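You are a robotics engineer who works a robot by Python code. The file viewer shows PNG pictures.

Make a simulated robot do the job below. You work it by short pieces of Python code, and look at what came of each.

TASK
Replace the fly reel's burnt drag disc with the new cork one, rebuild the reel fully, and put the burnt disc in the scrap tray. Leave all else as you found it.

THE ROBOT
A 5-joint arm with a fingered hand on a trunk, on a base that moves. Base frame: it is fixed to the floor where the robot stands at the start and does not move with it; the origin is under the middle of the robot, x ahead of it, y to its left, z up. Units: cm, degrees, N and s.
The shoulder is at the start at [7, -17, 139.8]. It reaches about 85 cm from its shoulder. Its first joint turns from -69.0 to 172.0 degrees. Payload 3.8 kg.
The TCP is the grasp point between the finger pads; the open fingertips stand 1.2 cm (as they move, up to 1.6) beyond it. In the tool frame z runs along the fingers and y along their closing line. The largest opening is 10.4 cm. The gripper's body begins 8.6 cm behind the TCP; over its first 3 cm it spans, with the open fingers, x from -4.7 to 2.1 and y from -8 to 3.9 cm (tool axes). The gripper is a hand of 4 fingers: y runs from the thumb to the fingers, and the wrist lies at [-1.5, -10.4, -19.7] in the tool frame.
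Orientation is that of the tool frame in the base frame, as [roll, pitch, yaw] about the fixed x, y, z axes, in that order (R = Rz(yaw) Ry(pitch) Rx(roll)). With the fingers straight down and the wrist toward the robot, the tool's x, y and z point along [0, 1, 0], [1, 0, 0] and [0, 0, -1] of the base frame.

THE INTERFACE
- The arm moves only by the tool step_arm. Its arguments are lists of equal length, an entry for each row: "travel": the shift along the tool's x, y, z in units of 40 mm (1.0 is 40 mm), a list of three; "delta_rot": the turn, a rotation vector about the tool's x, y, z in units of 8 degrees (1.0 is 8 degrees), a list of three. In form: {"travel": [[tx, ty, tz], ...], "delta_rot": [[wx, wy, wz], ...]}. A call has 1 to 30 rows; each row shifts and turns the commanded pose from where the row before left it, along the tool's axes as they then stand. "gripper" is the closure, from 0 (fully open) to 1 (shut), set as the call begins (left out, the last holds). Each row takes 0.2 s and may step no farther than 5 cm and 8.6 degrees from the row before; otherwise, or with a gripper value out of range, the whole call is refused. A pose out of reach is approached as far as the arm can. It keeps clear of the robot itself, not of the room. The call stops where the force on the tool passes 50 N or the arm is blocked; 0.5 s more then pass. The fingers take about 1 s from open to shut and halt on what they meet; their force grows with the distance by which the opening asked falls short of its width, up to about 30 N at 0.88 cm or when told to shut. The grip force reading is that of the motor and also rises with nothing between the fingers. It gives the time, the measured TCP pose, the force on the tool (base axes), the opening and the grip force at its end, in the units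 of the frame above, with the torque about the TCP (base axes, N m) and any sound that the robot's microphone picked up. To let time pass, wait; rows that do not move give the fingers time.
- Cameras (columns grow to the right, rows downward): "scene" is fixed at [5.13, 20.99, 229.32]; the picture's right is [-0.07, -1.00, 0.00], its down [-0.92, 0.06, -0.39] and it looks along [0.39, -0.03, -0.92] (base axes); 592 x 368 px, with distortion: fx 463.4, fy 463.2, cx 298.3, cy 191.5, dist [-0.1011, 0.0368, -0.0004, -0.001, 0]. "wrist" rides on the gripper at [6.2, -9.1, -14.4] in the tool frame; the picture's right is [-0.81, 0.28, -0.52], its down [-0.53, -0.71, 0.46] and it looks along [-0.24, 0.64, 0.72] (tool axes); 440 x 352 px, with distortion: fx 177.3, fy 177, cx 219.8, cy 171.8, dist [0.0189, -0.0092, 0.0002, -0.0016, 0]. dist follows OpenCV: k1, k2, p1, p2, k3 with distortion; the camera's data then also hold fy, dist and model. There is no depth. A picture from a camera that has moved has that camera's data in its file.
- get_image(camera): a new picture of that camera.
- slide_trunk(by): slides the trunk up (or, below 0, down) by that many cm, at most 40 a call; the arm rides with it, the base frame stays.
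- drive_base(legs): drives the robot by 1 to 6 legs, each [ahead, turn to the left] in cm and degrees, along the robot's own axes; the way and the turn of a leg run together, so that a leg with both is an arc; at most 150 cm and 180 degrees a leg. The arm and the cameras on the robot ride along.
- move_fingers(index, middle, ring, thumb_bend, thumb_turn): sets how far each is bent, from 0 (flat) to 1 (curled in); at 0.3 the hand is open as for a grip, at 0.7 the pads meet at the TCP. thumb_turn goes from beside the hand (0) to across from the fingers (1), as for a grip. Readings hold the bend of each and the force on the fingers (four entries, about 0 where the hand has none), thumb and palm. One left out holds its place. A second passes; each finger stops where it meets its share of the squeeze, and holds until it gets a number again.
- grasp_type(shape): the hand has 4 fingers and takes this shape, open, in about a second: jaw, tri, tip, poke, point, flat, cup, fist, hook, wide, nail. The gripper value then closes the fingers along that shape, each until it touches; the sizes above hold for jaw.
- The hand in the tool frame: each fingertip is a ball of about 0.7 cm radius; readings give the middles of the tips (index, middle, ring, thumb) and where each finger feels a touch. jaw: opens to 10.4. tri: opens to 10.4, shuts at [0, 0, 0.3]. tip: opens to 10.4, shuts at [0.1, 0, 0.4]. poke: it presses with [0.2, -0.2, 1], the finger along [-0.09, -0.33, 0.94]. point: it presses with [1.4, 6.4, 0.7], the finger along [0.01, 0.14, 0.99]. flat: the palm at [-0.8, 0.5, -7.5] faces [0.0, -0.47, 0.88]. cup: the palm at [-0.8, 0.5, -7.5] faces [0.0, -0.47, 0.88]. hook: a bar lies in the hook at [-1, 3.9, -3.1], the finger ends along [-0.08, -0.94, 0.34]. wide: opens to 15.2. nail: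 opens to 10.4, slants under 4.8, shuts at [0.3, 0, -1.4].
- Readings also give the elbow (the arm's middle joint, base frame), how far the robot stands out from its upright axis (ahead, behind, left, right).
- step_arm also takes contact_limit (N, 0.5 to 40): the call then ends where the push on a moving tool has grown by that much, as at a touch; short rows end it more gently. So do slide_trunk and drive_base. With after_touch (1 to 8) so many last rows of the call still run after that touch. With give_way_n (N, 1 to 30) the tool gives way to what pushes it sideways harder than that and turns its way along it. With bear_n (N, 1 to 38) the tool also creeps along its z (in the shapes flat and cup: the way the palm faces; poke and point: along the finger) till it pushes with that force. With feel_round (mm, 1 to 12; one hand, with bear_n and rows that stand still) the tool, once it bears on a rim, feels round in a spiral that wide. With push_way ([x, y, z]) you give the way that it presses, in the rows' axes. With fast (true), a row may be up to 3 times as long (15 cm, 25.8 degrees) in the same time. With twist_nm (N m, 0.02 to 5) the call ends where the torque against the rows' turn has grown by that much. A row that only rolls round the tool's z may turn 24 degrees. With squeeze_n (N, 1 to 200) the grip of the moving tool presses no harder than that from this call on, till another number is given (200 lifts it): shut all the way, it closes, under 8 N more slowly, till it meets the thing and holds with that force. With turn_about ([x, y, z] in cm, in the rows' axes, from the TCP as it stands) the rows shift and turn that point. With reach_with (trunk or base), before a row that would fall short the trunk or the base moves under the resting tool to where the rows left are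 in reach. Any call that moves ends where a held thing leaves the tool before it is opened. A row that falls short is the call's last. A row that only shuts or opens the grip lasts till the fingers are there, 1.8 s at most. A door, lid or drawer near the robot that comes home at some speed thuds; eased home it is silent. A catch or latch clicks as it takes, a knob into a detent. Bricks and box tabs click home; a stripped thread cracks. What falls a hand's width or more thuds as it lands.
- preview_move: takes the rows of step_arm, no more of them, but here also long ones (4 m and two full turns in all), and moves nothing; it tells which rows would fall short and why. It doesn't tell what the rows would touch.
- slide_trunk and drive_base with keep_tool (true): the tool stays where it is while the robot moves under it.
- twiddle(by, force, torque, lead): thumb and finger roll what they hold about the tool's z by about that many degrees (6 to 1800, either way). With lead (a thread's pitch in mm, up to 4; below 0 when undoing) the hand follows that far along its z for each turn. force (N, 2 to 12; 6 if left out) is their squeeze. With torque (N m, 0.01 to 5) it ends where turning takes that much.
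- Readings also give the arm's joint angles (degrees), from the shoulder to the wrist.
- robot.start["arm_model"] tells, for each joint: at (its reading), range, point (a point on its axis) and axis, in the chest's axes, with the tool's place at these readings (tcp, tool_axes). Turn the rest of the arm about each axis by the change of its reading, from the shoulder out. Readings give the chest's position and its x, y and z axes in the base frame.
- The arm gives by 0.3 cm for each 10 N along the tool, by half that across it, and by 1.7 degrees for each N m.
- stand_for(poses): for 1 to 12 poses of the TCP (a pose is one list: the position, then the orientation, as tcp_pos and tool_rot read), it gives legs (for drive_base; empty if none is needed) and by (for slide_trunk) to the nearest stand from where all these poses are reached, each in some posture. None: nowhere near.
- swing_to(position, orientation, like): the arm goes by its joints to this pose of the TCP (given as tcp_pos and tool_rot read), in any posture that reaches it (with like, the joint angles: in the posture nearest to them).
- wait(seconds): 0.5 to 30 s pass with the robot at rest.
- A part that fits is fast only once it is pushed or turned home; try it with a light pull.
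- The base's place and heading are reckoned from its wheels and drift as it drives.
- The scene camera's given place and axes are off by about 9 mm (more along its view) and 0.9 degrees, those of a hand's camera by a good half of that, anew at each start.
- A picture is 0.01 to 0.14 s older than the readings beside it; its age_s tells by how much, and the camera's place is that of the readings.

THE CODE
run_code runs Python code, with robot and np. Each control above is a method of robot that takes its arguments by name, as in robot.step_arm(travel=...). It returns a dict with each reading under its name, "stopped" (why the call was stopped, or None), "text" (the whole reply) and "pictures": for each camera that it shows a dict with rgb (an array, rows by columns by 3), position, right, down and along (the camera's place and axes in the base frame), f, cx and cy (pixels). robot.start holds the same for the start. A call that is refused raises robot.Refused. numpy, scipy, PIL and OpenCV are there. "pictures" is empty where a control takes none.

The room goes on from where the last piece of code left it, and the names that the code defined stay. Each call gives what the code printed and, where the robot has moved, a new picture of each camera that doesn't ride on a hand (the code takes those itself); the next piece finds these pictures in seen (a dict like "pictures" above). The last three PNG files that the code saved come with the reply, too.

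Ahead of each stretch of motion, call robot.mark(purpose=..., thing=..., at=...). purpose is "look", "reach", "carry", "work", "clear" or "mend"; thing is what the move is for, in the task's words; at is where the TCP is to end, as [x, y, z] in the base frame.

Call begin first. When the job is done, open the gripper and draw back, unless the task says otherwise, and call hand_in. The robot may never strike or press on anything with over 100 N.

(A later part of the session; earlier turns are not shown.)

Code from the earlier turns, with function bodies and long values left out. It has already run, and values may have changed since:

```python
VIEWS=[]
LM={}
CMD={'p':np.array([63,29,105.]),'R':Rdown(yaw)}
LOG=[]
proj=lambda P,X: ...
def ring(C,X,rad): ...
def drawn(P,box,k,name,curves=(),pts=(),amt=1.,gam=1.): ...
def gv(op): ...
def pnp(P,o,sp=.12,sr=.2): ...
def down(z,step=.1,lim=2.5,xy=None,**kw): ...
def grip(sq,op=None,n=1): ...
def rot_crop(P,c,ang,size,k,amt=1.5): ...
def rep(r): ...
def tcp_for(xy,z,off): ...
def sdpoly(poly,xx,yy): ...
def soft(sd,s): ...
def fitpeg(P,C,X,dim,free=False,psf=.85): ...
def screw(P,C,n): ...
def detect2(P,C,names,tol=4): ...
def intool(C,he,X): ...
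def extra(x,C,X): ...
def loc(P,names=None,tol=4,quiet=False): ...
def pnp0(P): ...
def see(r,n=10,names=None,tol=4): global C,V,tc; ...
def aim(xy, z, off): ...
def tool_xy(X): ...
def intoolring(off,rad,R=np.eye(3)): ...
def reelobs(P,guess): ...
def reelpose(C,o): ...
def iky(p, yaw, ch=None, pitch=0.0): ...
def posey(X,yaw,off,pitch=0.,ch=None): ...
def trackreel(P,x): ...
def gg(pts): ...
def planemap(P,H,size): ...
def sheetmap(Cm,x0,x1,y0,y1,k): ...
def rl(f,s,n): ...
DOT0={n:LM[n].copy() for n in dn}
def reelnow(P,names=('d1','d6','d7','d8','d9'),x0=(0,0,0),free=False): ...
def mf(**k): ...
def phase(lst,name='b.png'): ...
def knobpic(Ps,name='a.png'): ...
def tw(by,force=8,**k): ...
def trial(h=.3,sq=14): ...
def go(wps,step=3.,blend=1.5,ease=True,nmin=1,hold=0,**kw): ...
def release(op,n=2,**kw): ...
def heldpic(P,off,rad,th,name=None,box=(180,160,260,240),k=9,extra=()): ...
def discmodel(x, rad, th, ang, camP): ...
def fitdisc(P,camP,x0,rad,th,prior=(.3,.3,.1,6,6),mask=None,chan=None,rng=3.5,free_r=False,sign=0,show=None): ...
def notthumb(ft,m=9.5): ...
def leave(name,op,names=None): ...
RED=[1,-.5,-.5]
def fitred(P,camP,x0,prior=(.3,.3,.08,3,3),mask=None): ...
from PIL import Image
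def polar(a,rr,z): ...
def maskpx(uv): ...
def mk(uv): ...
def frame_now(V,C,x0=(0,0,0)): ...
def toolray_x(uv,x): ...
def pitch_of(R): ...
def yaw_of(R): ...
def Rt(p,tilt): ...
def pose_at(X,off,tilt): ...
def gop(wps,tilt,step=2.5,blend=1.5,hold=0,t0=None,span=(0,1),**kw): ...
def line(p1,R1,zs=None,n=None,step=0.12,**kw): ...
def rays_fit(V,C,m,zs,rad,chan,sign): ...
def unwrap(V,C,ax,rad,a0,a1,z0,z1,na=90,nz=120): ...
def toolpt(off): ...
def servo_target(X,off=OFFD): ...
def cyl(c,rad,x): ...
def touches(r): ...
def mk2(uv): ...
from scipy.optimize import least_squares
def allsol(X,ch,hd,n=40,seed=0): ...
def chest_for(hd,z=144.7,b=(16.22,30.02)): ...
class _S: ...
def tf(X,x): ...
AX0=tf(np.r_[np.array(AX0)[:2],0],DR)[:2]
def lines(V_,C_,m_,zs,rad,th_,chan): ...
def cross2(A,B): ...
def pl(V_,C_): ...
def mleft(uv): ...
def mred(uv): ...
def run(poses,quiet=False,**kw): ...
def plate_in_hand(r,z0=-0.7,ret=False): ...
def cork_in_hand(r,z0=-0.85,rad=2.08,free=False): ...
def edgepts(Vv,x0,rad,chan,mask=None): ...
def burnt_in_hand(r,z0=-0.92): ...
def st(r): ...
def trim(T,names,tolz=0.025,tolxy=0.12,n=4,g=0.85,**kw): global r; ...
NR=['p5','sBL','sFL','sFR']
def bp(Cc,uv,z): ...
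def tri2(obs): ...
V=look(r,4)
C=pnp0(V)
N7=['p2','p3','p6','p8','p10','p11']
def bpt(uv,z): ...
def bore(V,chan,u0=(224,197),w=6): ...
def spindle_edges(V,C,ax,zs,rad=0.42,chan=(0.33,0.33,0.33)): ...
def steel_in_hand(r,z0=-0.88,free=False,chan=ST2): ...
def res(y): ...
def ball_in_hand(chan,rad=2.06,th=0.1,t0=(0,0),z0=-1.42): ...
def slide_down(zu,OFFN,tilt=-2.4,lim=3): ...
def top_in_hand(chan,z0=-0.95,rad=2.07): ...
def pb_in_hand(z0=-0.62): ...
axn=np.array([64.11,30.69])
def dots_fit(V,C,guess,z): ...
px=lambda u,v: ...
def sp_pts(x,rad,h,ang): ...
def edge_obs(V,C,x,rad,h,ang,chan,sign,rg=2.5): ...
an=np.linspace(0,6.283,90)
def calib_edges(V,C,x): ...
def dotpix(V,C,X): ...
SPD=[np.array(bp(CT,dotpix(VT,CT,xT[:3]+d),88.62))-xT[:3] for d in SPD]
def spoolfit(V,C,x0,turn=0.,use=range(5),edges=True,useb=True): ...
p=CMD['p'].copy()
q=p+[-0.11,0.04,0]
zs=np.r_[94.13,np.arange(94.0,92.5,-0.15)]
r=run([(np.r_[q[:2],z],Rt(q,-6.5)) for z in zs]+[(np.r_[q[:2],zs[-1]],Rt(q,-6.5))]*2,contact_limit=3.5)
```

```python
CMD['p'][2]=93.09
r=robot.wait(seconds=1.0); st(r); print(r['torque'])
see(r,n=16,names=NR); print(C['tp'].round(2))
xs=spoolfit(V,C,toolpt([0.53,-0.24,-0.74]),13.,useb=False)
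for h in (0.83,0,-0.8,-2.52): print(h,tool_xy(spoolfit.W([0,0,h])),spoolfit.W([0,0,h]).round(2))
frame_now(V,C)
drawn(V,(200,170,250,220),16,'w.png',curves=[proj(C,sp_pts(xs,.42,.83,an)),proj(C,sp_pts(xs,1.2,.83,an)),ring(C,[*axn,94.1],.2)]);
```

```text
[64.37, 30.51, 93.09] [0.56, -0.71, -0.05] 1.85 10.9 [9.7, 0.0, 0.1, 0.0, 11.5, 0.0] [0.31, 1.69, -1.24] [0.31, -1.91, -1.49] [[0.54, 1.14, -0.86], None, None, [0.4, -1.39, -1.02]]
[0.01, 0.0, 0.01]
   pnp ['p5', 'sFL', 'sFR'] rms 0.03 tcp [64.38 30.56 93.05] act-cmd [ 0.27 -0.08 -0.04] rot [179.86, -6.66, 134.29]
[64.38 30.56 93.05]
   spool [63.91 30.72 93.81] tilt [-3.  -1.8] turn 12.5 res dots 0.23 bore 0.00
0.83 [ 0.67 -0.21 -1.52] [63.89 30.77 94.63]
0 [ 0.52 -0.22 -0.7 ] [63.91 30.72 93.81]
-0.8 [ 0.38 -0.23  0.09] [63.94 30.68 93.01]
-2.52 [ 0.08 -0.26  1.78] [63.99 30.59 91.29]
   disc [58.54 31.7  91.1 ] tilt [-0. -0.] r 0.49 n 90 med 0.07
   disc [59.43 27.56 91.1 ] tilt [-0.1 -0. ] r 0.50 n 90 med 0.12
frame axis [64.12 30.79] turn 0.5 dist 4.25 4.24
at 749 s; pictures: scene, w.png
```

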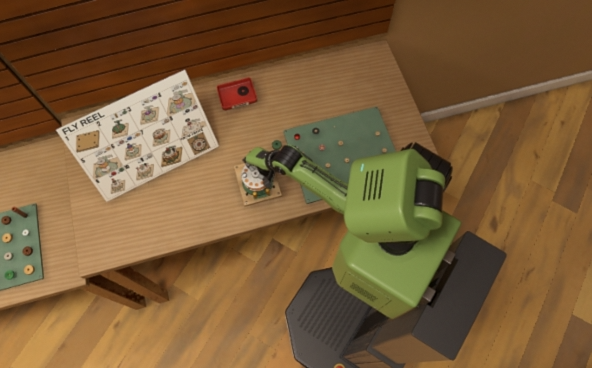

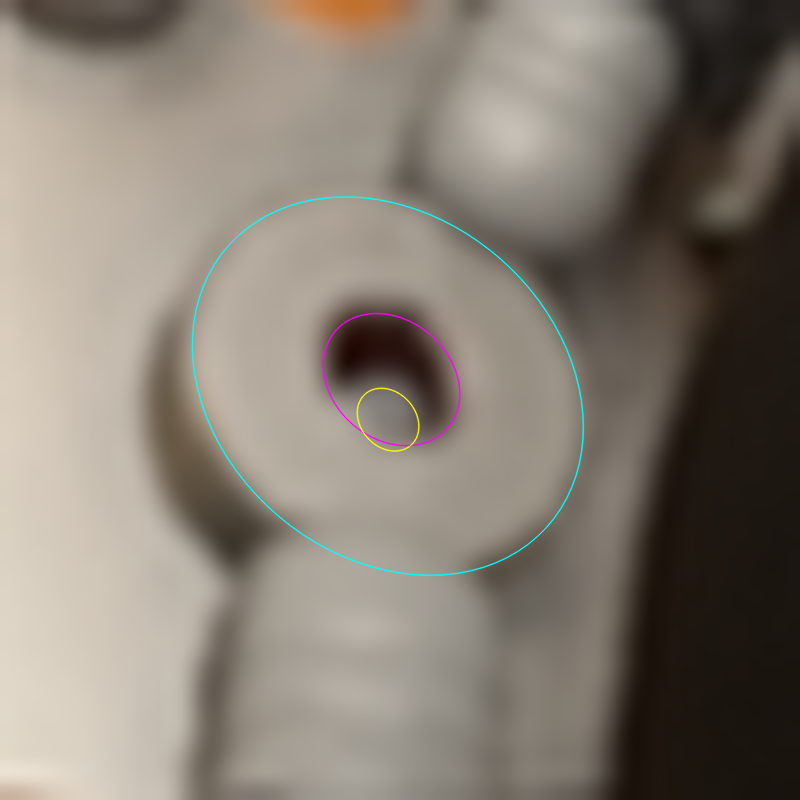

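```python
p=CMD['p'].copy(); q=p+[0.1,-0.11,0]
zs=np.r_[93.12,93.1,np.arange(92.98,92.0,-0.14)]
r=run([(np.r_[q[:2],z],Rt(q,-6.8)) for z in zs],contact_limit=4); st(r)
see(r,names=NR); print(C['tp'].round(2))
xs=spoolfit(V,C,toolpt([0.52,-0.22,-0.7]),13.,useb=False)
for h in (0.83,0,-0.8,-2.52): print(h,tool_xy(spoolfit.W([0,0,h])),spoolfit.W([0,0,h]).round(2))
frame_now(V,C)
drawn(V,(100,100,340,320),4,'w.png');
```

```text
t 750.9 stop  | tcp [64.47 30.6  92.13] [179.9, -6.7, 133.8] cmd [64.21 30.53 92.  ] 133.6 | F [-0.5, 0.3, -0.6] | open 1.85 gf 11.4 ff [9.8, 0.0, 0.1, 0.0, 10.4, 0.1] ch 144.76
    {'touch': [[0.49, 1.21, -0.88], None, None, [0.39, -1.39, -1.08]]}
[64.47, 30.6, 92.13] [-0.5, 0.3, -0.6] 1.85 11.4 [9.8, 0.0, 0.1, 0.0, 10.4, 0.1] [0.31, 1.69, -1.24] [0.36, -1.89, -1.51] [[0.49, 1.21, -0.88], None, None, [0.39, -1.39, -1.08]]
   pnp ['p5', 'sFL', 'sFR'] rms 0.03 tcp [64.5  30.5  92.13] act-cmd [ 0.3  -0.03  0.13] rot [179.84, -6.71, 133.85]
[64.5  30.5  92.13]
   spool [64.01 30.68 92.91] tilt [-2.7 -1. ] turn 10.7 res dots 0.19 bore 0.00
0.83 [ 0.7  -0.21 -1.54] [63.99 30.72 93.74]
0 [ 0.56 -0.23 -0.72] [64.01 30.68 92.91]
-0.8 [ 0.43 -0.25  0.07] [64.02 30.64 92.11]
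-2.52 [ 0.15 -0.29  1.77] [64.05 30.56 90.39]
   disc [58.55 31.74 91.1 ] tilt [-0. -0.] r 0.49 n 90 med 0.08
   disc [59.45 27.6  91.1 ] tilt [-0.1  0. ] r 0.50 n 90 med 0.08
frame axis [64.13 30.84] turn 0.6 dist 4.25 4.23
at 751 s; pictures: scene, w.png
```

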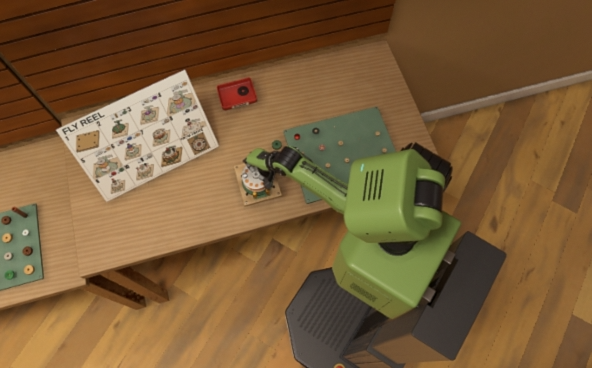

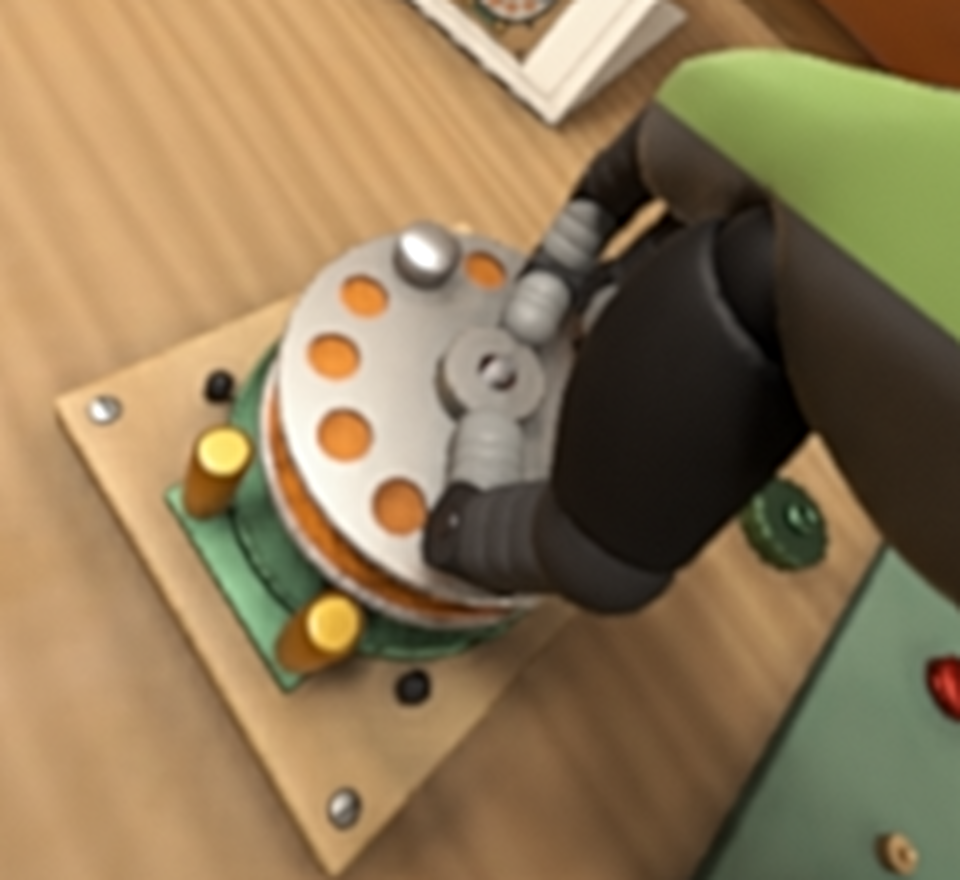

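```python
q=CMD['p'].copy()
zs=np.r_[np.arange(91.78,90.65,-0.22),90.55,90.43,90.33,90.25,90.2]
r=run([(np.r_[q[:2],z],Rt(q,-6.8)) for z in zs],contact_limit=4); st(r)
see(r,names=NR); print(C['tp'].round(2))
xs=spoolfit(V,C,toolpt([0.56,-0.23,-0.72]),11.,useb=False)
for h in (0.83,0,-0.8,-2.52): print(h,tool_xy(spoolfit.W([0,0,h])),spoolfit.W([0,0,h]).round(2))
frame_now(V,C)
drawn(V,(100,100,340,320),4,'w.png');
```

```text
t 753.1 stop stopped in row 9: the force on the tool changed by as much as was aske | tcp [64.4  30.53 90.59] [179.9, -6.8, 133.8] cmd [64.21 30.53 90.59] 133.6 | F [1.1, 0.5, 1.6] | open 1.84 gf 10.8 ff [10.7, 0.0, 0.1, 0.0, 10.7, 0.0] ch 144.76
    {'touch': [[0.71, 1.19, -0.91], None, None, [0.51, -1.39, -1.12]]}
[64.4, 30.53, 90.59] [1.1, 0.5, 1.6] 1.84 10.8 [10.7, 0.0, 0.1, 0.0, 10.7, 0.0] [0.25, 1.48, -1.31] [0.38, -1.94, -1.39] [[0.71, 1.19, -0.91], None, None, [0.51, -1.39, -1.12]]
   pnp ['p5', 'sFL', 'sFR'] rms 0.05 tcp [64.42 30.57 90.68] act-cmd [0.21 0.04 0.09] rot [179.91, -6.87, 133.91]
[64.42 30.57 90.68]
   spool [63.91 30.73 91.45] tilt [-1.2 -0.7] turn 13.4 res dots 0.34 bore 0.00
0.83 [ 0.68 -0.24 -1.53] [63.9  30.75 92.28]
0 [ 0.56 -0.25 -0.71] [63.91 30.73 91.45]
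-0.8 [ 0.45 -0.26  0.09] [63.92 30.72 90.65]
-2.52 [ 0.2  -0.27  1.79] [63.95 30.68 88.93]
   disc [58.49 31.8  91.1 ] tilt [0.1 0. ] r 0.49 n 90 med 0.07
   disc [59.37 27.65 91.1 ] tilt [-0.1 -0. ] r 0.50 n 90 med 0.08
frame axis [64.07 30.86] turn 0.2 dist 4.25 4.25
at 753 s; pictures: scene, w.png
```

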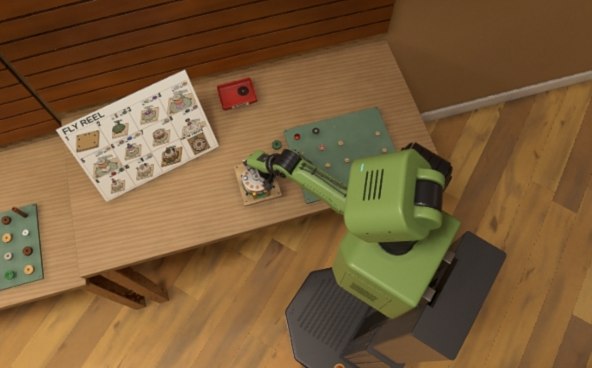

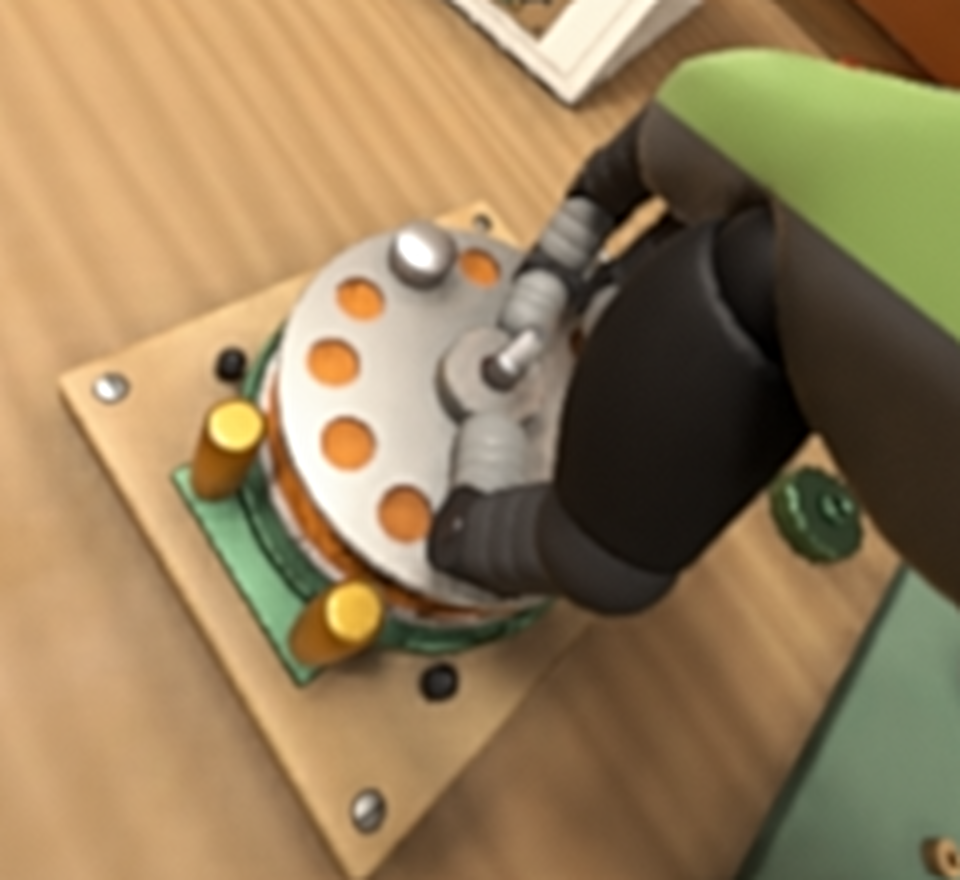

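```python
robot.mark(purpose='clear',thing='spool',at=[64.4,30.5,95.0])
r=release(3.1,n=3); st(r)
see(r,n=16,names=NR); print(C['tp'].round(2))
xs=spoolfit(V,C,[63.95,30.75,91.35],13.,useb=False)
frame_now(V,C)
for k,v in DOT0.items(): d=v[:2]-AX0[:2]; print(k,np.linalg.norm(d).round(2),np.degrees(np.arctan2(d[1],d[0])).round(0),v[2].round(2))
drawn(V,(130,130,290,280),6,'w.png');
```

```text
[64.42, 30.53, 90.56] [0.17, -0.36, 0.48] 3.11 0.0 [0.0, 0.0, 0.1, 0.1, 0.0, 0.0] [0.19, 2.25, -1.29] [0.21, -2.37, -1.54] None
   pnp ['p5', 'sFL', 'sFR'] rms 0.04 tcp [64.43 30.57 90.65] act-cmd [0.23 0.04 0.06] rot [179.96, -6.83, 133.9]
[64.43 30.57 90.65]
   spool [63.9  30.72 91.38] tilt [-0.1 -0. ] turn 13.4 res dots 0.19 bore 0.00
   disc [58.5 31.8 91.1] tilt [0. 0.] r 0.49 n 90 med 0.06
   disc [59.37 27.66 91.1 ] tilt [-0.1 -0. ] r 0.50 n 90 med 0.08
frame axis [64.08 30.86] turn 0.1 dist 4.25 4.24
d0 4.12 76.0 91.21
d1 3.92 49.0 91.21
d2 3.55 21.0 91.21
d3 3.38 -9.0 91.21
d5 3.13 -113.0 91.21
d6 3.35 -146.0 91.21
d7 3.62 -177.0 91.21
d8 3.88 155.0 91.21
d9 4.07 128.0 91.21
at 755 s; pictures: scene, w.png
```

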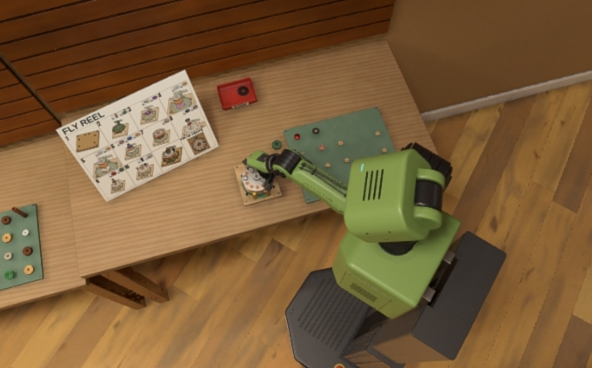

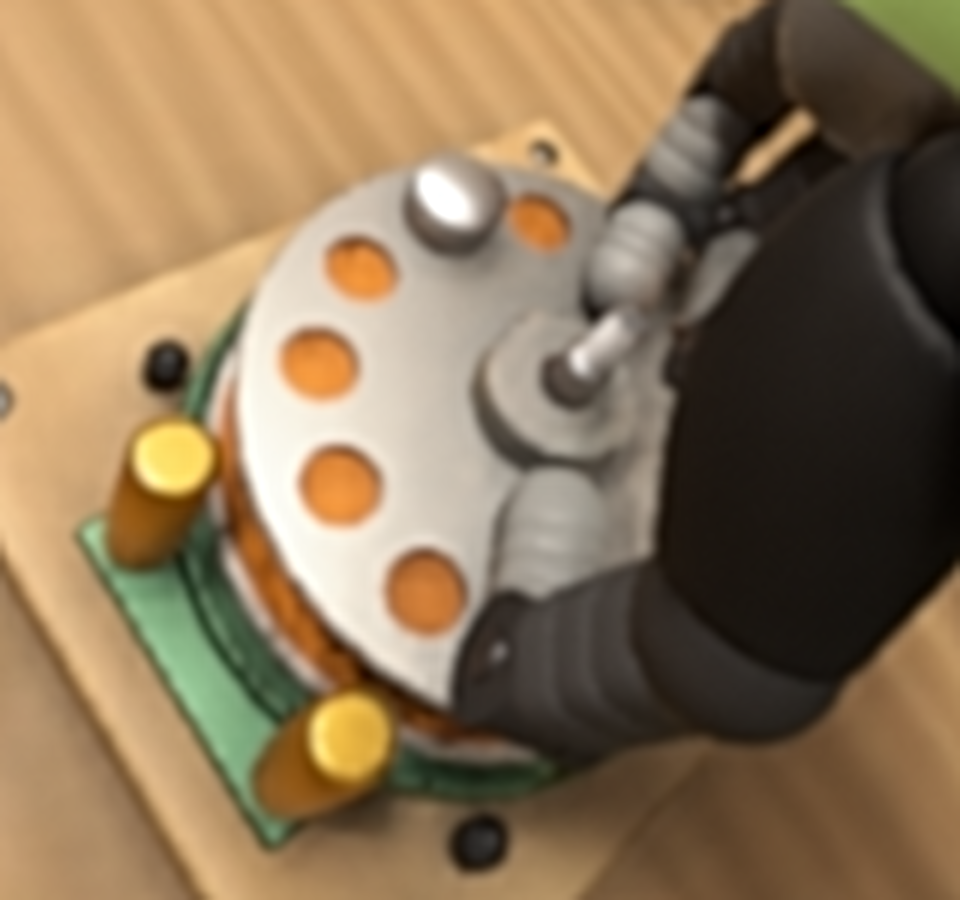

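```python
D=np.array(list(DOT0.values()))
o=least_squares(lambda c:np.linalg.norm(D[:,:2]-c[:2],axis=1)-c[2],[*D[:,:2].mean(0),3.5]); print(o.x,AX0)
print(np.degrees(np.arctan2(D[:,1]-o.x[1],D[:,0]-o.x[0])).round(0))
for i,Vv in enumerate(VIEWS):
    if 240<Vv['r']['time']<358: print(i,Vv['r']['time'],Vv['tcp'].round(1),'C' in Vv,Vv['r']['shape'],Vv['r']['opening'])
```

```text
[63.82868807 31.22833769  3.58699114] [63.94522055 30.68053632]
[  72.   42.   12.  -18. -108. -138. -168.  162.  132.]
47 240.1 [63.8 31.1 96.6] True tip 3.07
48 246.4 [77.4 24.1 87.3] True tip 3.06
49 247.9 [77.4 24.1 87.3] True tip 5.03
50 249.5 [77.5 24.1 87.3] True nail 9.46
51 256.5 [64.  31.  96.7] True nail 9.46
52 262.6 [63.9 30.7 93.6] True nail 3.39
53 264.8 [63.9 30.9 91.6] True nail 2.31
54 266.8 [64.  30.8 93.9] True nail 1.99
55 270.2 [81.2 10.2 88.4] True nail 1.96
56 272.8 [81.4 10.1 86.8] True nail 1.97
57 274.4 [81.2  9.9 86.9] True nail 3.62
58 277.7 [64.  30.9 95. ] True nail 3.62
59 280.6 [63.9 30.8 91.5] True nail 1.88
60 281.2 [63.9 30.8 91.5] True nail 1.78
61 284.2 [64.  30.8 94.2] True nail 1.56
62 288.0 [74.5  8.4 88.4] True nail 1.56
63 290.3 [74.7  8.6 87.5] True nail 1.56
64 292.0 [74.5  8.3 87.3] True nail 1.56
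65 293.5 [74.6  8.2 87.3] True nail 3.26
66 299.2 [63.8 31.3 93.5] True tri 10.39
67 301.4 [63.6 31.6 92. ] True tri 10.39
68 303.4 [63.6 31.4 91.3] True fingers 10.38
69 305.9 [63.2 31.3 91. ] True fingers 8.57
70 306.4 [63.2 31.5 91.1] True fingers 8.58
71 307.4 [63.  31.5 91.1] True fingers 8.48
72 309.9 [63.  31.1 91.2] True fingers 9.96
73 311.6 [63.1 31.  91. ] True fingers 9.24
74 314.0 [62.9 31.1 91.1] True fingers 8.86
75 315.5 [62.7 31.2 91.2] True fingers 8.91
76 318.0 [62.6 31.  91.1] True fingers 8.85
77 319.5 [62.5 31.  92.1] True fingers 8.09
78 321.8 [63.9 31.3 96.1] True tip 9.67
79 325.9 [64.  31.4 91.6] True tip 9.19
80 331.8 [63.8 31.7 91.3] True tip 8.83
81 333.6 [64.2 31.8 92.8] True tip 5.08
82 335.0 [63.9 31.6 92.5] True fingers 9.43
83 337.7 [63.8 31.  92. ] True nail 3.18
84 339.2 [64.1 30.8 91.1] True nail 3.17
85 342.2 [63.9 30.9 91. ] True nail 3.16
86 351.8 [63.9 31.  91. ] True nail 2.77
87 353.2 [64.1 30.8 90.6] True nail 3.05
88 355.0 [64.  30.9 90.7] True nail 1.98
89 356.4 [64.  31.  91.4] True nail 1.8
90 357.7 [63.9 31.1 91.8] True nail 1.81
at 755 s; pictures: none, as the robot has not moved
```

```python
for i in (52,53,59,60,84,85,86,87):
    Vv=VIEWS[i]; Cc=loc(Vv,NR,4)
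    try:
        xs_=spoolfit(Vv,Cc,[63.9,30.9,91.25],22.,useb=False); frame_now(Vv,Cc)
    except Exception as e: print(i,e)
Vv=VIEWS[87]; drawn(Vv,(130,130,290,280),6,'w.png');
```

```text
pnp ['p5', 'sBL'] rms 0.07 tcp [64.12 30.33 93.61] act-cmd [-0.08 -0.2   3.02] rot [179.88, 0.05, 111.38]
   spool [64.38 30.9  89.61] tilt [22.2  7.1] turn 34.7 res dots 7.59 bore 0.01
   disc [58.45 31.5  91.1 ] tilt [-0.2  0. ] r 0.49 n 90 med 0.17
   disc [59.4 27.4 91.1] tilt [-0.1 -0.1] r 0.50 n 87 med 0.18
frame axis [64.05 30.7 ] turn 1.3 dist 4.25 4.21
   pnp ['p5', 'sBL'] rms 0.04 tcp [64.12 30.4  91.56] act-cmd [-0.09 -0.13  0.97] rot [179.88, 0.14, 111.39]
   spool [64.25 30.95 89.58] tilt [24.7  9.8] turn 34.2 res dots 7.46 bore 0.01
   disc [58.38 31.53 91.1 ] tilt [-0.1 -0. ] r 0.49 n 90 med 0.18
   disc [59.32 27.4  91.1 ] tilt [-0.1 -0. ] r 0.49 n 80 med 0.10
frame axis [63.97 30.69] turn 1.2 dist 4.25 4.23
   pnp ['p5', 'sBL'] rms 0.06 tcp [64.04 30.26 91.43] act-cmd [-0.16 -0.27  0.84] rot [-179.73, 0.02, 111.05]
   spool [64.28 30.96 89.6 ] tilt [24.3  8.5] turn 34.1 res dots 7.13 bore 0.01
   disc [58.39 31.55 91.1 ] tilt [-0.1 -0. ] r 0.49 n 90 med 0.19
   disc [59.32 27.42 91.1 ] tilt [-0.2 -0. ] r 0.49 n 77 med 0.09
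frame axis [63.98 30.7 ] turn 1.0 dist 4.25 4.23
   pnp ['p5', 'sBL'] rms 0.06 tcp [64.06 30.27 91.46] act-cmd [-0.15 -0.26  0.87] rot [-179.7, 0.0, 111.05]
   spool [63.82 30.64 91.13] tilt [3.4 0.4] turn 30.6 res dots 10.94 bore 0.01
   disc [58.39 31.56 91.1 ] tilt [-0.1 -0. ] r 0.49 n 90 med 0.17
   disc [59.31 27.42 91.1 ] tilt [-0.2 -0. ] r 0.48 n 82 med 0.16
frame axis [63.98 30.69] turn 0.9 dist 4.25 4.24
   pnp ['p5', 'sBL'] rms 0.03 tcp [64.28 30.37 91.05] act-cmd [ 0.07 -0.16  0.46] rot [179.92, 0.45, 111.43]
   spool [64.45 31.04 89.58] tilt [27.6  7.8] turn 31.6 res dots 6.44 bore 0.01
   disc [58.42 31.61 91.1 ] tilt [-0.1  0. ] r 0.49 n 90 med 0.16
   disc [59.37 27.47 91.1 ] tilt [ 0.1 -0.2] r 0.53 n 81 med 0.18
frame axis [64.02 30.77] turn 1.1 dist 4.25 4.25
   pnp ['p5', 'sBL'] rms 0.04 tcp [64.1  30.39 91.07] act-cmd [-0.11 -0.14  0.48] rot [179.87, 0.07, 111.2]
   spool [64.34 31.06 89.54] tilt [28.7  6.8] turn 26.8 res dots 5.65 bore 0.01
   disc [58.36 31.6  91.1 ] tilt [-0.1 -0. ] r 0.49 n 90 med 0.19
   disc [59.41 27.51 91.1 ] tilt [13.3  0.2] r 0.62 n 84 med 0.17
frame axis [63.97 30.93] turn 2.8 dist 4.25 4.22
   pnp ['p5', 'sBL'] rms 0.04 tcp [64.03 30.45 90.95] act-cmd [-0.17 -0.08  0.36] rot [179.85, -0.03, 111.24]
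   spool [62.65 32.19 92.59] tilt [34.8 15.1] turn 47.6 res dots 6.84 bore 0.01
   disc [58.37 31.66 91.1 ] tilt [-0.2 -0. ] r 0.49 n 90 med 0.20
   disc [59.33 27.52 91.1 ] tilt [  0.1 -10.4] r 0.54 n 75 med 0.17
frame axis [63.97 30.84] turn 1.4 dist 4.25 4.26
   pnp ['p5', 'sBL'] rms 0.04 tcp [64.21 30.37 90.55] act-cmd [-0.   -0.16 -0.04] rot [179.72, 0.16, 111.09]
   spool [62.66 32.48 92.1 ] tilt [41.6 20.9] turn 49.8 res dots 7.78 bore 0.01
   disc [58.37 31.69 91.1 ] tilt [-0.1  0. ] r 0.49 n 90 med 0.19
   disc [59.38 27.6  91.1 ] tilt [12.1 -0.2] r 0.61 n 84 med 0.18
frame axis [63.97 30.96] turn 2.2 dist 4.25 4.22
at 755 s; pictures: w.png
```

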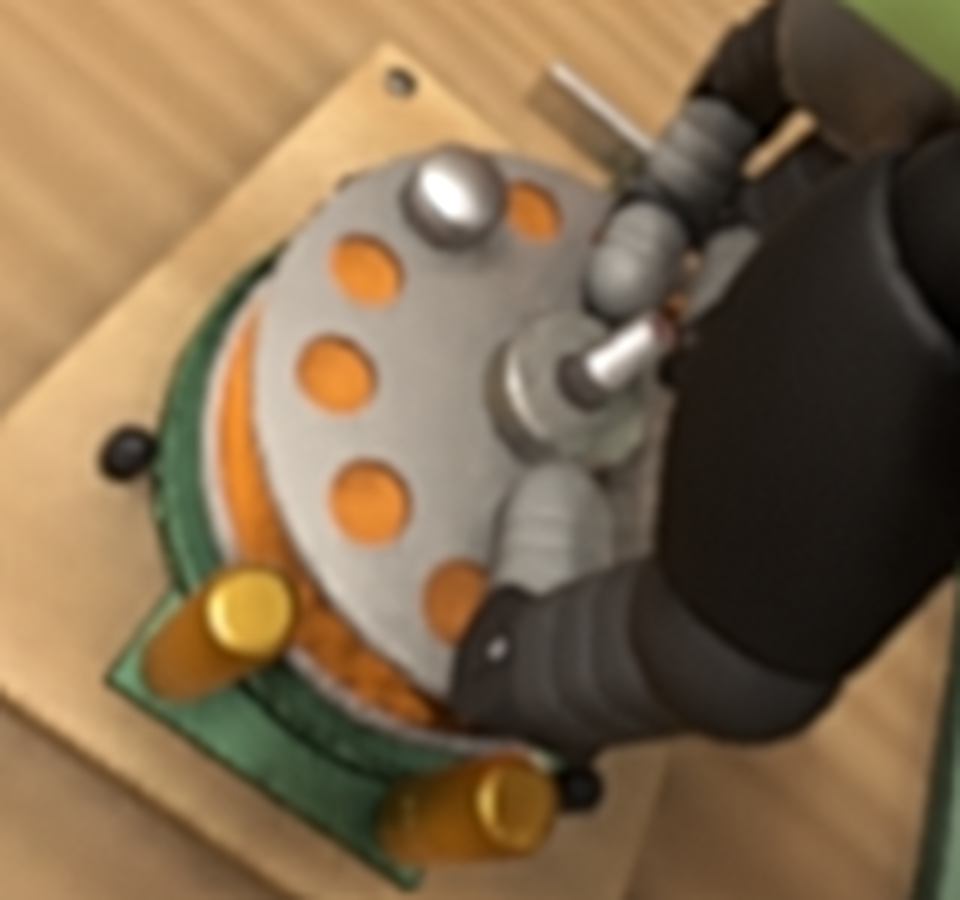

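```python
for i in (84,85,86,87):
    Vv=VIEWS[i]; Cc=loc(Vv,None,4)
    try:
        xs_=spoolfit(Vv,Cc,[63.95,30.75,91.25],-12.,useb=False,use=range(4))
    except Exception as e: print(i,e)
V=VIEWS[-1]; C=loc(V,None,4); xs=spoolfit(V,C,[63.95,30.75,91.35],13.,useb=False,use=range(4))
C=loc(V,NR,4); xs=spoolfit(V,C,[63.95,30.75,91.35],13.,useb=False,use=range(4))
```

```text
pnp ['p3', 'p5', 'ps', 'sBL'] rms 0.11 tcp [64.26 30.3  91.09] act-cmd [ 0.05 -0.23  0.5 ] rot [179.9, 0.17, 111.71]
   spool [63.88 30.58 91.37] tilt [2.3 0.3] turn -2.7 res dots 6.17 bore 0.00
   pnp ['p3', 'p5', 'p8', 'ps', 'sBL'] rms 0.09 tcp [64.08 30.32 91.11] act-cmd [-0.13 -0.21  0.52] rot [179.85, -0.16, 111.43]
   spool [63.72 30.62 91.51] tilt [ 0.  -0.1] turn -6.7 res dots 9.59 bore 0.00
   pnp ['p3', 'p5', 'p8', 'ps', 'sBL'] rms 0.06 tcp [64.02 30.4  90.98] act-cmd [-0.19 -0.13  0.39] rot [179.85, -0.21, 111.44]
   spool [63.82 30.65 91.34] tilt [-0.7 -0.6] turn -3.2 res dots 0.26 bore 0.00
   pnp ['p5', 'ps', 'sBL'] rms 0.28 tcp [64.21 30.34 90.55] act-cmd [-0.   -0.19 -0.04] rot [179.71, -0.19, 111.12]
   spool [63.81 30.69 91.37] tilt [-0.7 -0.2] turn -3.5 res dots 0.21 bore 0.00
   pnp ['p5', 'sFL', 'sFR'] rms 0.04 tcp [64.43 30.57 90.65] act-cmd [0.23 0.04 0.06] rot [179.96, -6.83, 133.9]
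   spool [63.88 30.7  91.48] tilt [-1.1 -0.1] turn 13.5 res dots 0.15 bore 0.00
   pnp ['p5', 'sFL', 'sFR'] rms 0.04 tcp [64.43 30.57 90.65] act-cmd [0.23 0.04 0.06] rot [179.96, -6.83, 133.9]
   spool [63.88 30.7  91.48] tilt [-1.1 -0.1] turn 13.5 res dots 0.15 bore 0.00
at 755 s; pictures: none, as the robot has not moved
```

```python
print(spindle_edges(V,C,[64.08,30.75],[92.3,92.5,92.7,93.2,93.5,93.8]))
Gd=[proj(C,spoolfit.W(d))[0] for d in SPD]
c,a=dots_fit(V,C,Gd,91.21)
c,a=dots_fit(V,C,Gd,91.3)
for i,(t,p,R,q) in enumerate(LOG):
    if 262<t<294:
        print(i,t,p.round(2),'%.1f'%pitch_of(R),q['opening'],q['gripper_force'],q['finger forces'],q['fingertips'][0],q['fingertips'][3],q.get('touch'),q.get('mean force'))
ims=[drawn(VIEWS[i],(190,160,270,240),6,None) for i in (60,61,64,65)]
Image.fromarray(np.vstack([np.hstack(ims[:2]),np.hstack(ims[2:])])).save('w.png')
print({k:np.round(v,2) for k,v in LM.items() if k in('p4','p0','p1','p5','p2','p3')})
```

```text
([(92.3, np.float64(-0.42), np.float64(0.52), np.float64(0.05)), (92.5, np.float64(-0.16), np.float64(0.28), np.float64(0.06)), (92.7, np.float64(-0.16), np.float64(0.32), np.float64(0.08)), (93.2, np.float64(-0.16), np.float64(0.3), np.float64(0.07)), (93.5, np.float64(-0.16), np.float64(0.34), np.float64(0.09)), (93.8, np.float64(-0.76), np.float64(0.34), np.float64(-0.21))], array([-0.35900255,  0.93333658]))
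centre [64.02 30.76  3.62] res 0.01 angles [ 63. 122. 152. 182. 212.]
centre [63.96 30.74  3.6 ] res 0.01 angles [ 63. 122. 152. 182. 212.]
62 262.6 [64.12 30.69 93.6 ] 0.0 3.39 0.1 [0.0, 0.0, 0.0, 0.0, 0.1, 0.0] [0.2, 2.35, -1.24] [0.24, -2.52, -1.43] None None
63 263.7 [64.13 30.74 91.51] 0.0 3.46 0.1 [0.0, 0.0, 0.0, 0.1, 0.0, 0.0] [0.25, 2.39, -1.4] [0.24, -2.52, -1.43] None None
64 264.8 [64.13 30.74 91.51] 0.0 2.31 5.9 [3.5, 0.0, 0.1, 0.0, 2.6, 0.1] [0.32, 1.73, -1.41] [0.17, -2.03, -1.6] [[0.08, 1.17, -1.38], None, None, [0.46, -1.31, -1.42]] [0.66, 0.06, 0.02]
65 266.8 [64.13 30.74 93.9 ] 0.0 1.99 6.2 [4.9, 0.0, 0.0, 0.0, 9.0, 0.0] [0.32, 1.73, -1.41] [0.32, -1.77, -1.49] [[0.18, 1.22, -1.28], None, None, [0.38, -1.29, -0.98]] None
66 270.2 [81.29  9.9  88.38] 0.0 1.96 6.4 [5.1, 0.0, 0.0, 0.1, 10.5, 0.1] [0.32, 1.73, -1.41] [0.32, -1.77, -1.49] [[0.26, 1.18, -1.2], None, None, [0.46, -1.32, -1.01]] None
67 270.8 [81.38  9.79 87.84] 0.0 1.96 6.5 [5.2, 0.0, 0.0, 0.0, 10.6, 0.0] [0.32, 1.73, -1.41] [0.32, -1.77, -1.49] [[0.13, 1.19, -1.29], None, None, [0.42, -1.39, -1.05]] None
68 272.8 [81.38  9.79 86.84] 0.0 1.97 5.5 [6.2, 0.0, 0.1, 0.0, 9.8, 0.0] [0.32, 1.73, -1.41] [0.32, -1.77, -1.49] [[0.17, 1.24, -1.22], None, None, [0.43, -1.32, -1.01]] None
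69 274.4 [81.38  9.79 86.84] 0.0 3.62 0.0 [0.0, 0.0, 0.0, 0.0, 0.0, 0.0] [0.12, 2.62, -1.43] [0.08, -2.62, -1.53] None [0.56, -0.19, 0.4]
70 277.7 [64.1  30.73 95.  ] 0.0 3.62 0.0 [0.1, 0.0, 0.0, 0.1, 0.0, 0.0] [0.12, 2.62, -1.43] [0.08, -2.62, -1.53] None None
71 279.1 [64.1  30.67 91.25] 0.0 3.11 0.1 [0.1, 0.0, 0.0, 0.1, 0.0, 0.0] [0.23, 2.31, -1.39] [0.19, -2.34, -1.46] None None
72 280.6 [64.1  30.67 91.25] 0.0 1.88 3.1 [0.8, 0.0, 0.1, 0.0, 0.0, 0.1] [0.21, 1.68, -1.37] [0.23, -1.44, -1.6] [[0.41, 1.24, -0.75], None, None, None] [0.09, -0.16, 0.19]
73 281.2 [64.1  30.67 91.25] 0.0 1.78 3.0 [0.7, 0.0, 0.0, 0.0, 0.7, 0.1] [0.29, 1.62, -1.38] [0.28, -1.48, -1.55] [[0.24, 1.09, -1.19], None, None, [0.5, -0.95, -0.94]] [0.75, 0.11, 0.73]
74 281.9 [64.1  30.67 91.25] 0.0 1.71 3.7 [2.2, 0.0, 0.1, 0.0, 2.0, 0.0] [0.29, 1.62, -1.38] [0.16, -1.51, -1.58] [[0.22, 1.13, -0.99], None, None, [0.6, -0.89, -0.94]] [-0.17, 0.19, 0.81]
75 284.2 [64.1  30.67 94.05] 0.0 1.56 4.4 [2.7, 0.0, 0.0, 0.0, 2.7, 0.0] [0.32, 1.53, -1.43] [0.2, -1.4, -1.52] [[0.17, 1.0, -0.88], None, None, [0.27, -0.86, -0.92]] None
76 288.0 [74.66  8.25 88.69] 0.0 1.56 4.0 [2.4, 0.1, 0.0, 0.0, 2.5, 0.0] [0.32, 1.53, -1.43] [0.34, -1.54, -1.54] [[0.2, 1.04, -0.91], None, None, [0.13, -0.98, -1.02]] None
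77 288.5 [74.74  8.33 88.3 ] 0.0 1.55 3.4 [2.5, 0.0, 0.1, 0.0, 2.4, 0.0] [0.32, 1.53, -1.43] [0.34, -1.54, -1.54] [[0.2, 0.99, -0.92], None, None, [0.08, -0.88, -0.81]] None
78 290.3 [74.74  8.33 87.4 ] 0.0 1.56 3.8 [2.9, 0.0, 0.0, 0.0, 2.7, 0.1] [0.32, 1.53, -1.43] [0.34, -1.54, -1.54] [[0.16, 1.1, -0.9], None, None, [0.05, -0.81, -0.89]] None
79 292.0 [74.62  8.07 87.32] 0.0 1.56 6.6 [5.5, 0.0, 0.1, 0.1, 5.5, 0.1] [0.32, 1.53, -1.43] [0.34, -1.54, -1.54] [[0.35, 0.96, -0.75], None, None, [0.44, -0.86, -0.89]] None
80 293.5 [74.62  8.07 87.32] 0.0 3.26 0.0 [0.1, 0.0, 0.1, 0.1, 0.0, 0.1] [0.21, 2.41, -1.37] [0.23, -2.47, -1.43] None [0.02, 0.13, 0.34]
{'p0': array([81.4 ,  9.73, 87.83]), 'p1': array([82.85,  3.09, 87.32]), 'p2': array([ 79.05, -11.65,  87.83]), 'p3': array([76.22,  1.62, 87.84]), 'p4': array([74.79,  8.28, 87.83]), 'p5': array([73.39, 14.93, 87.59])}
at 755 s; pictures: w.png
```

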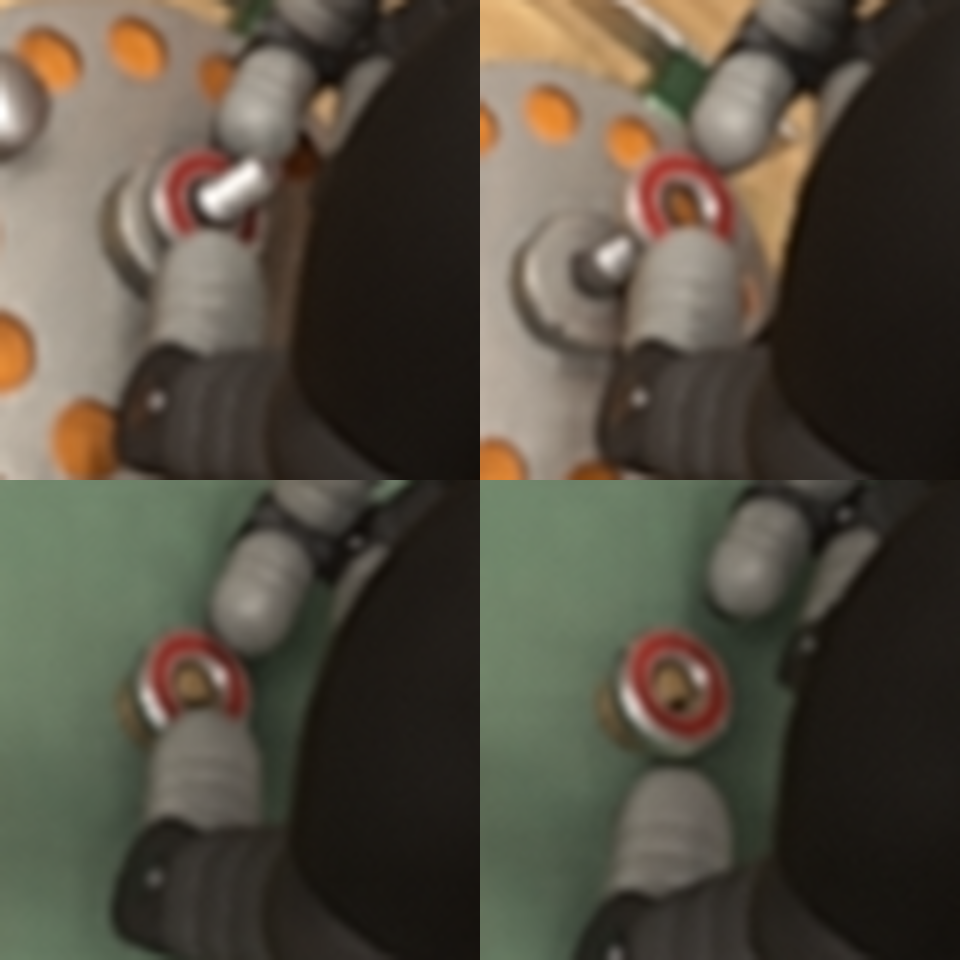

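```python
axn=np.array([64.04,30.79])
robot.mark(purpose='reach',thing='upper bearing',at=[74.8,8.2,87.35])
OFFB=np.array([0.25,0.03,-0.5])
pB,RB=pose_at([74.79,8.28,90.0],OFFB,0); print(pB.round(2),yaw_of(RB))
p=CMD['p'].copy()
r=gop([p+[0,0,2.0],p+[0.1,0,5.2],[68,22,96.5],[74.0,10.0,92.5],pB-[0.2,0,0]],0,step=2.2,blend=1.5,hold=2,span=(0.2,0.9),gripper=gv(3.0)); st(r)
see(r,names=N7); print(C['tp'].round(2))
xb=fitdisc(V,C,[74.79,8.28,88.35],.92,0,prior=(.3,.3,.005,1,1),chan=RED,sign=-1,free_r=True)
drawn(V,(130,130,290,280),6,'w.png',curves=[fitdisc.curve]);
```

```text
[74.84  8.03 89.5 ] 107.4381102865441
t 759.0 stop  | tcp [74.94  8.01 89.55] [179.8, 0.1, 108.2] cmd [74.64  8.03 89.5 ] 107.8 | F [0.0, -0.1, -0.9] | open 3.07 gf 0.1 ff [0.0, 0.0, 0.0, 0.0, 0.0, 0.1] ch 144.76
    {'mean force': [0.18, -0.13, -0.08]}
[74.94, 8.01, 89.55] [0.18, -0.13, -0.08] 3.07 0.1 [0.0, 0.0, 0.0, 0.0, 0.0, 0.1] [0.19, 2.25, -1.29] [0.22, -2.26, -1.51] None
   pnp ['p2', 'p8'] rms 0.02 tcp [74.96  7.9  89.44] act-cmd [ 0.33 -0.13 -0.06] rot [179.92, 0.08, 108.18]
[74.96  7.9  89.44]
   disc [74.77  8.25 88.35] tilt [-0.2 -4.8] r 0.86 n 90 med 0.17
at 759 s; pictures: scene, w.png
```

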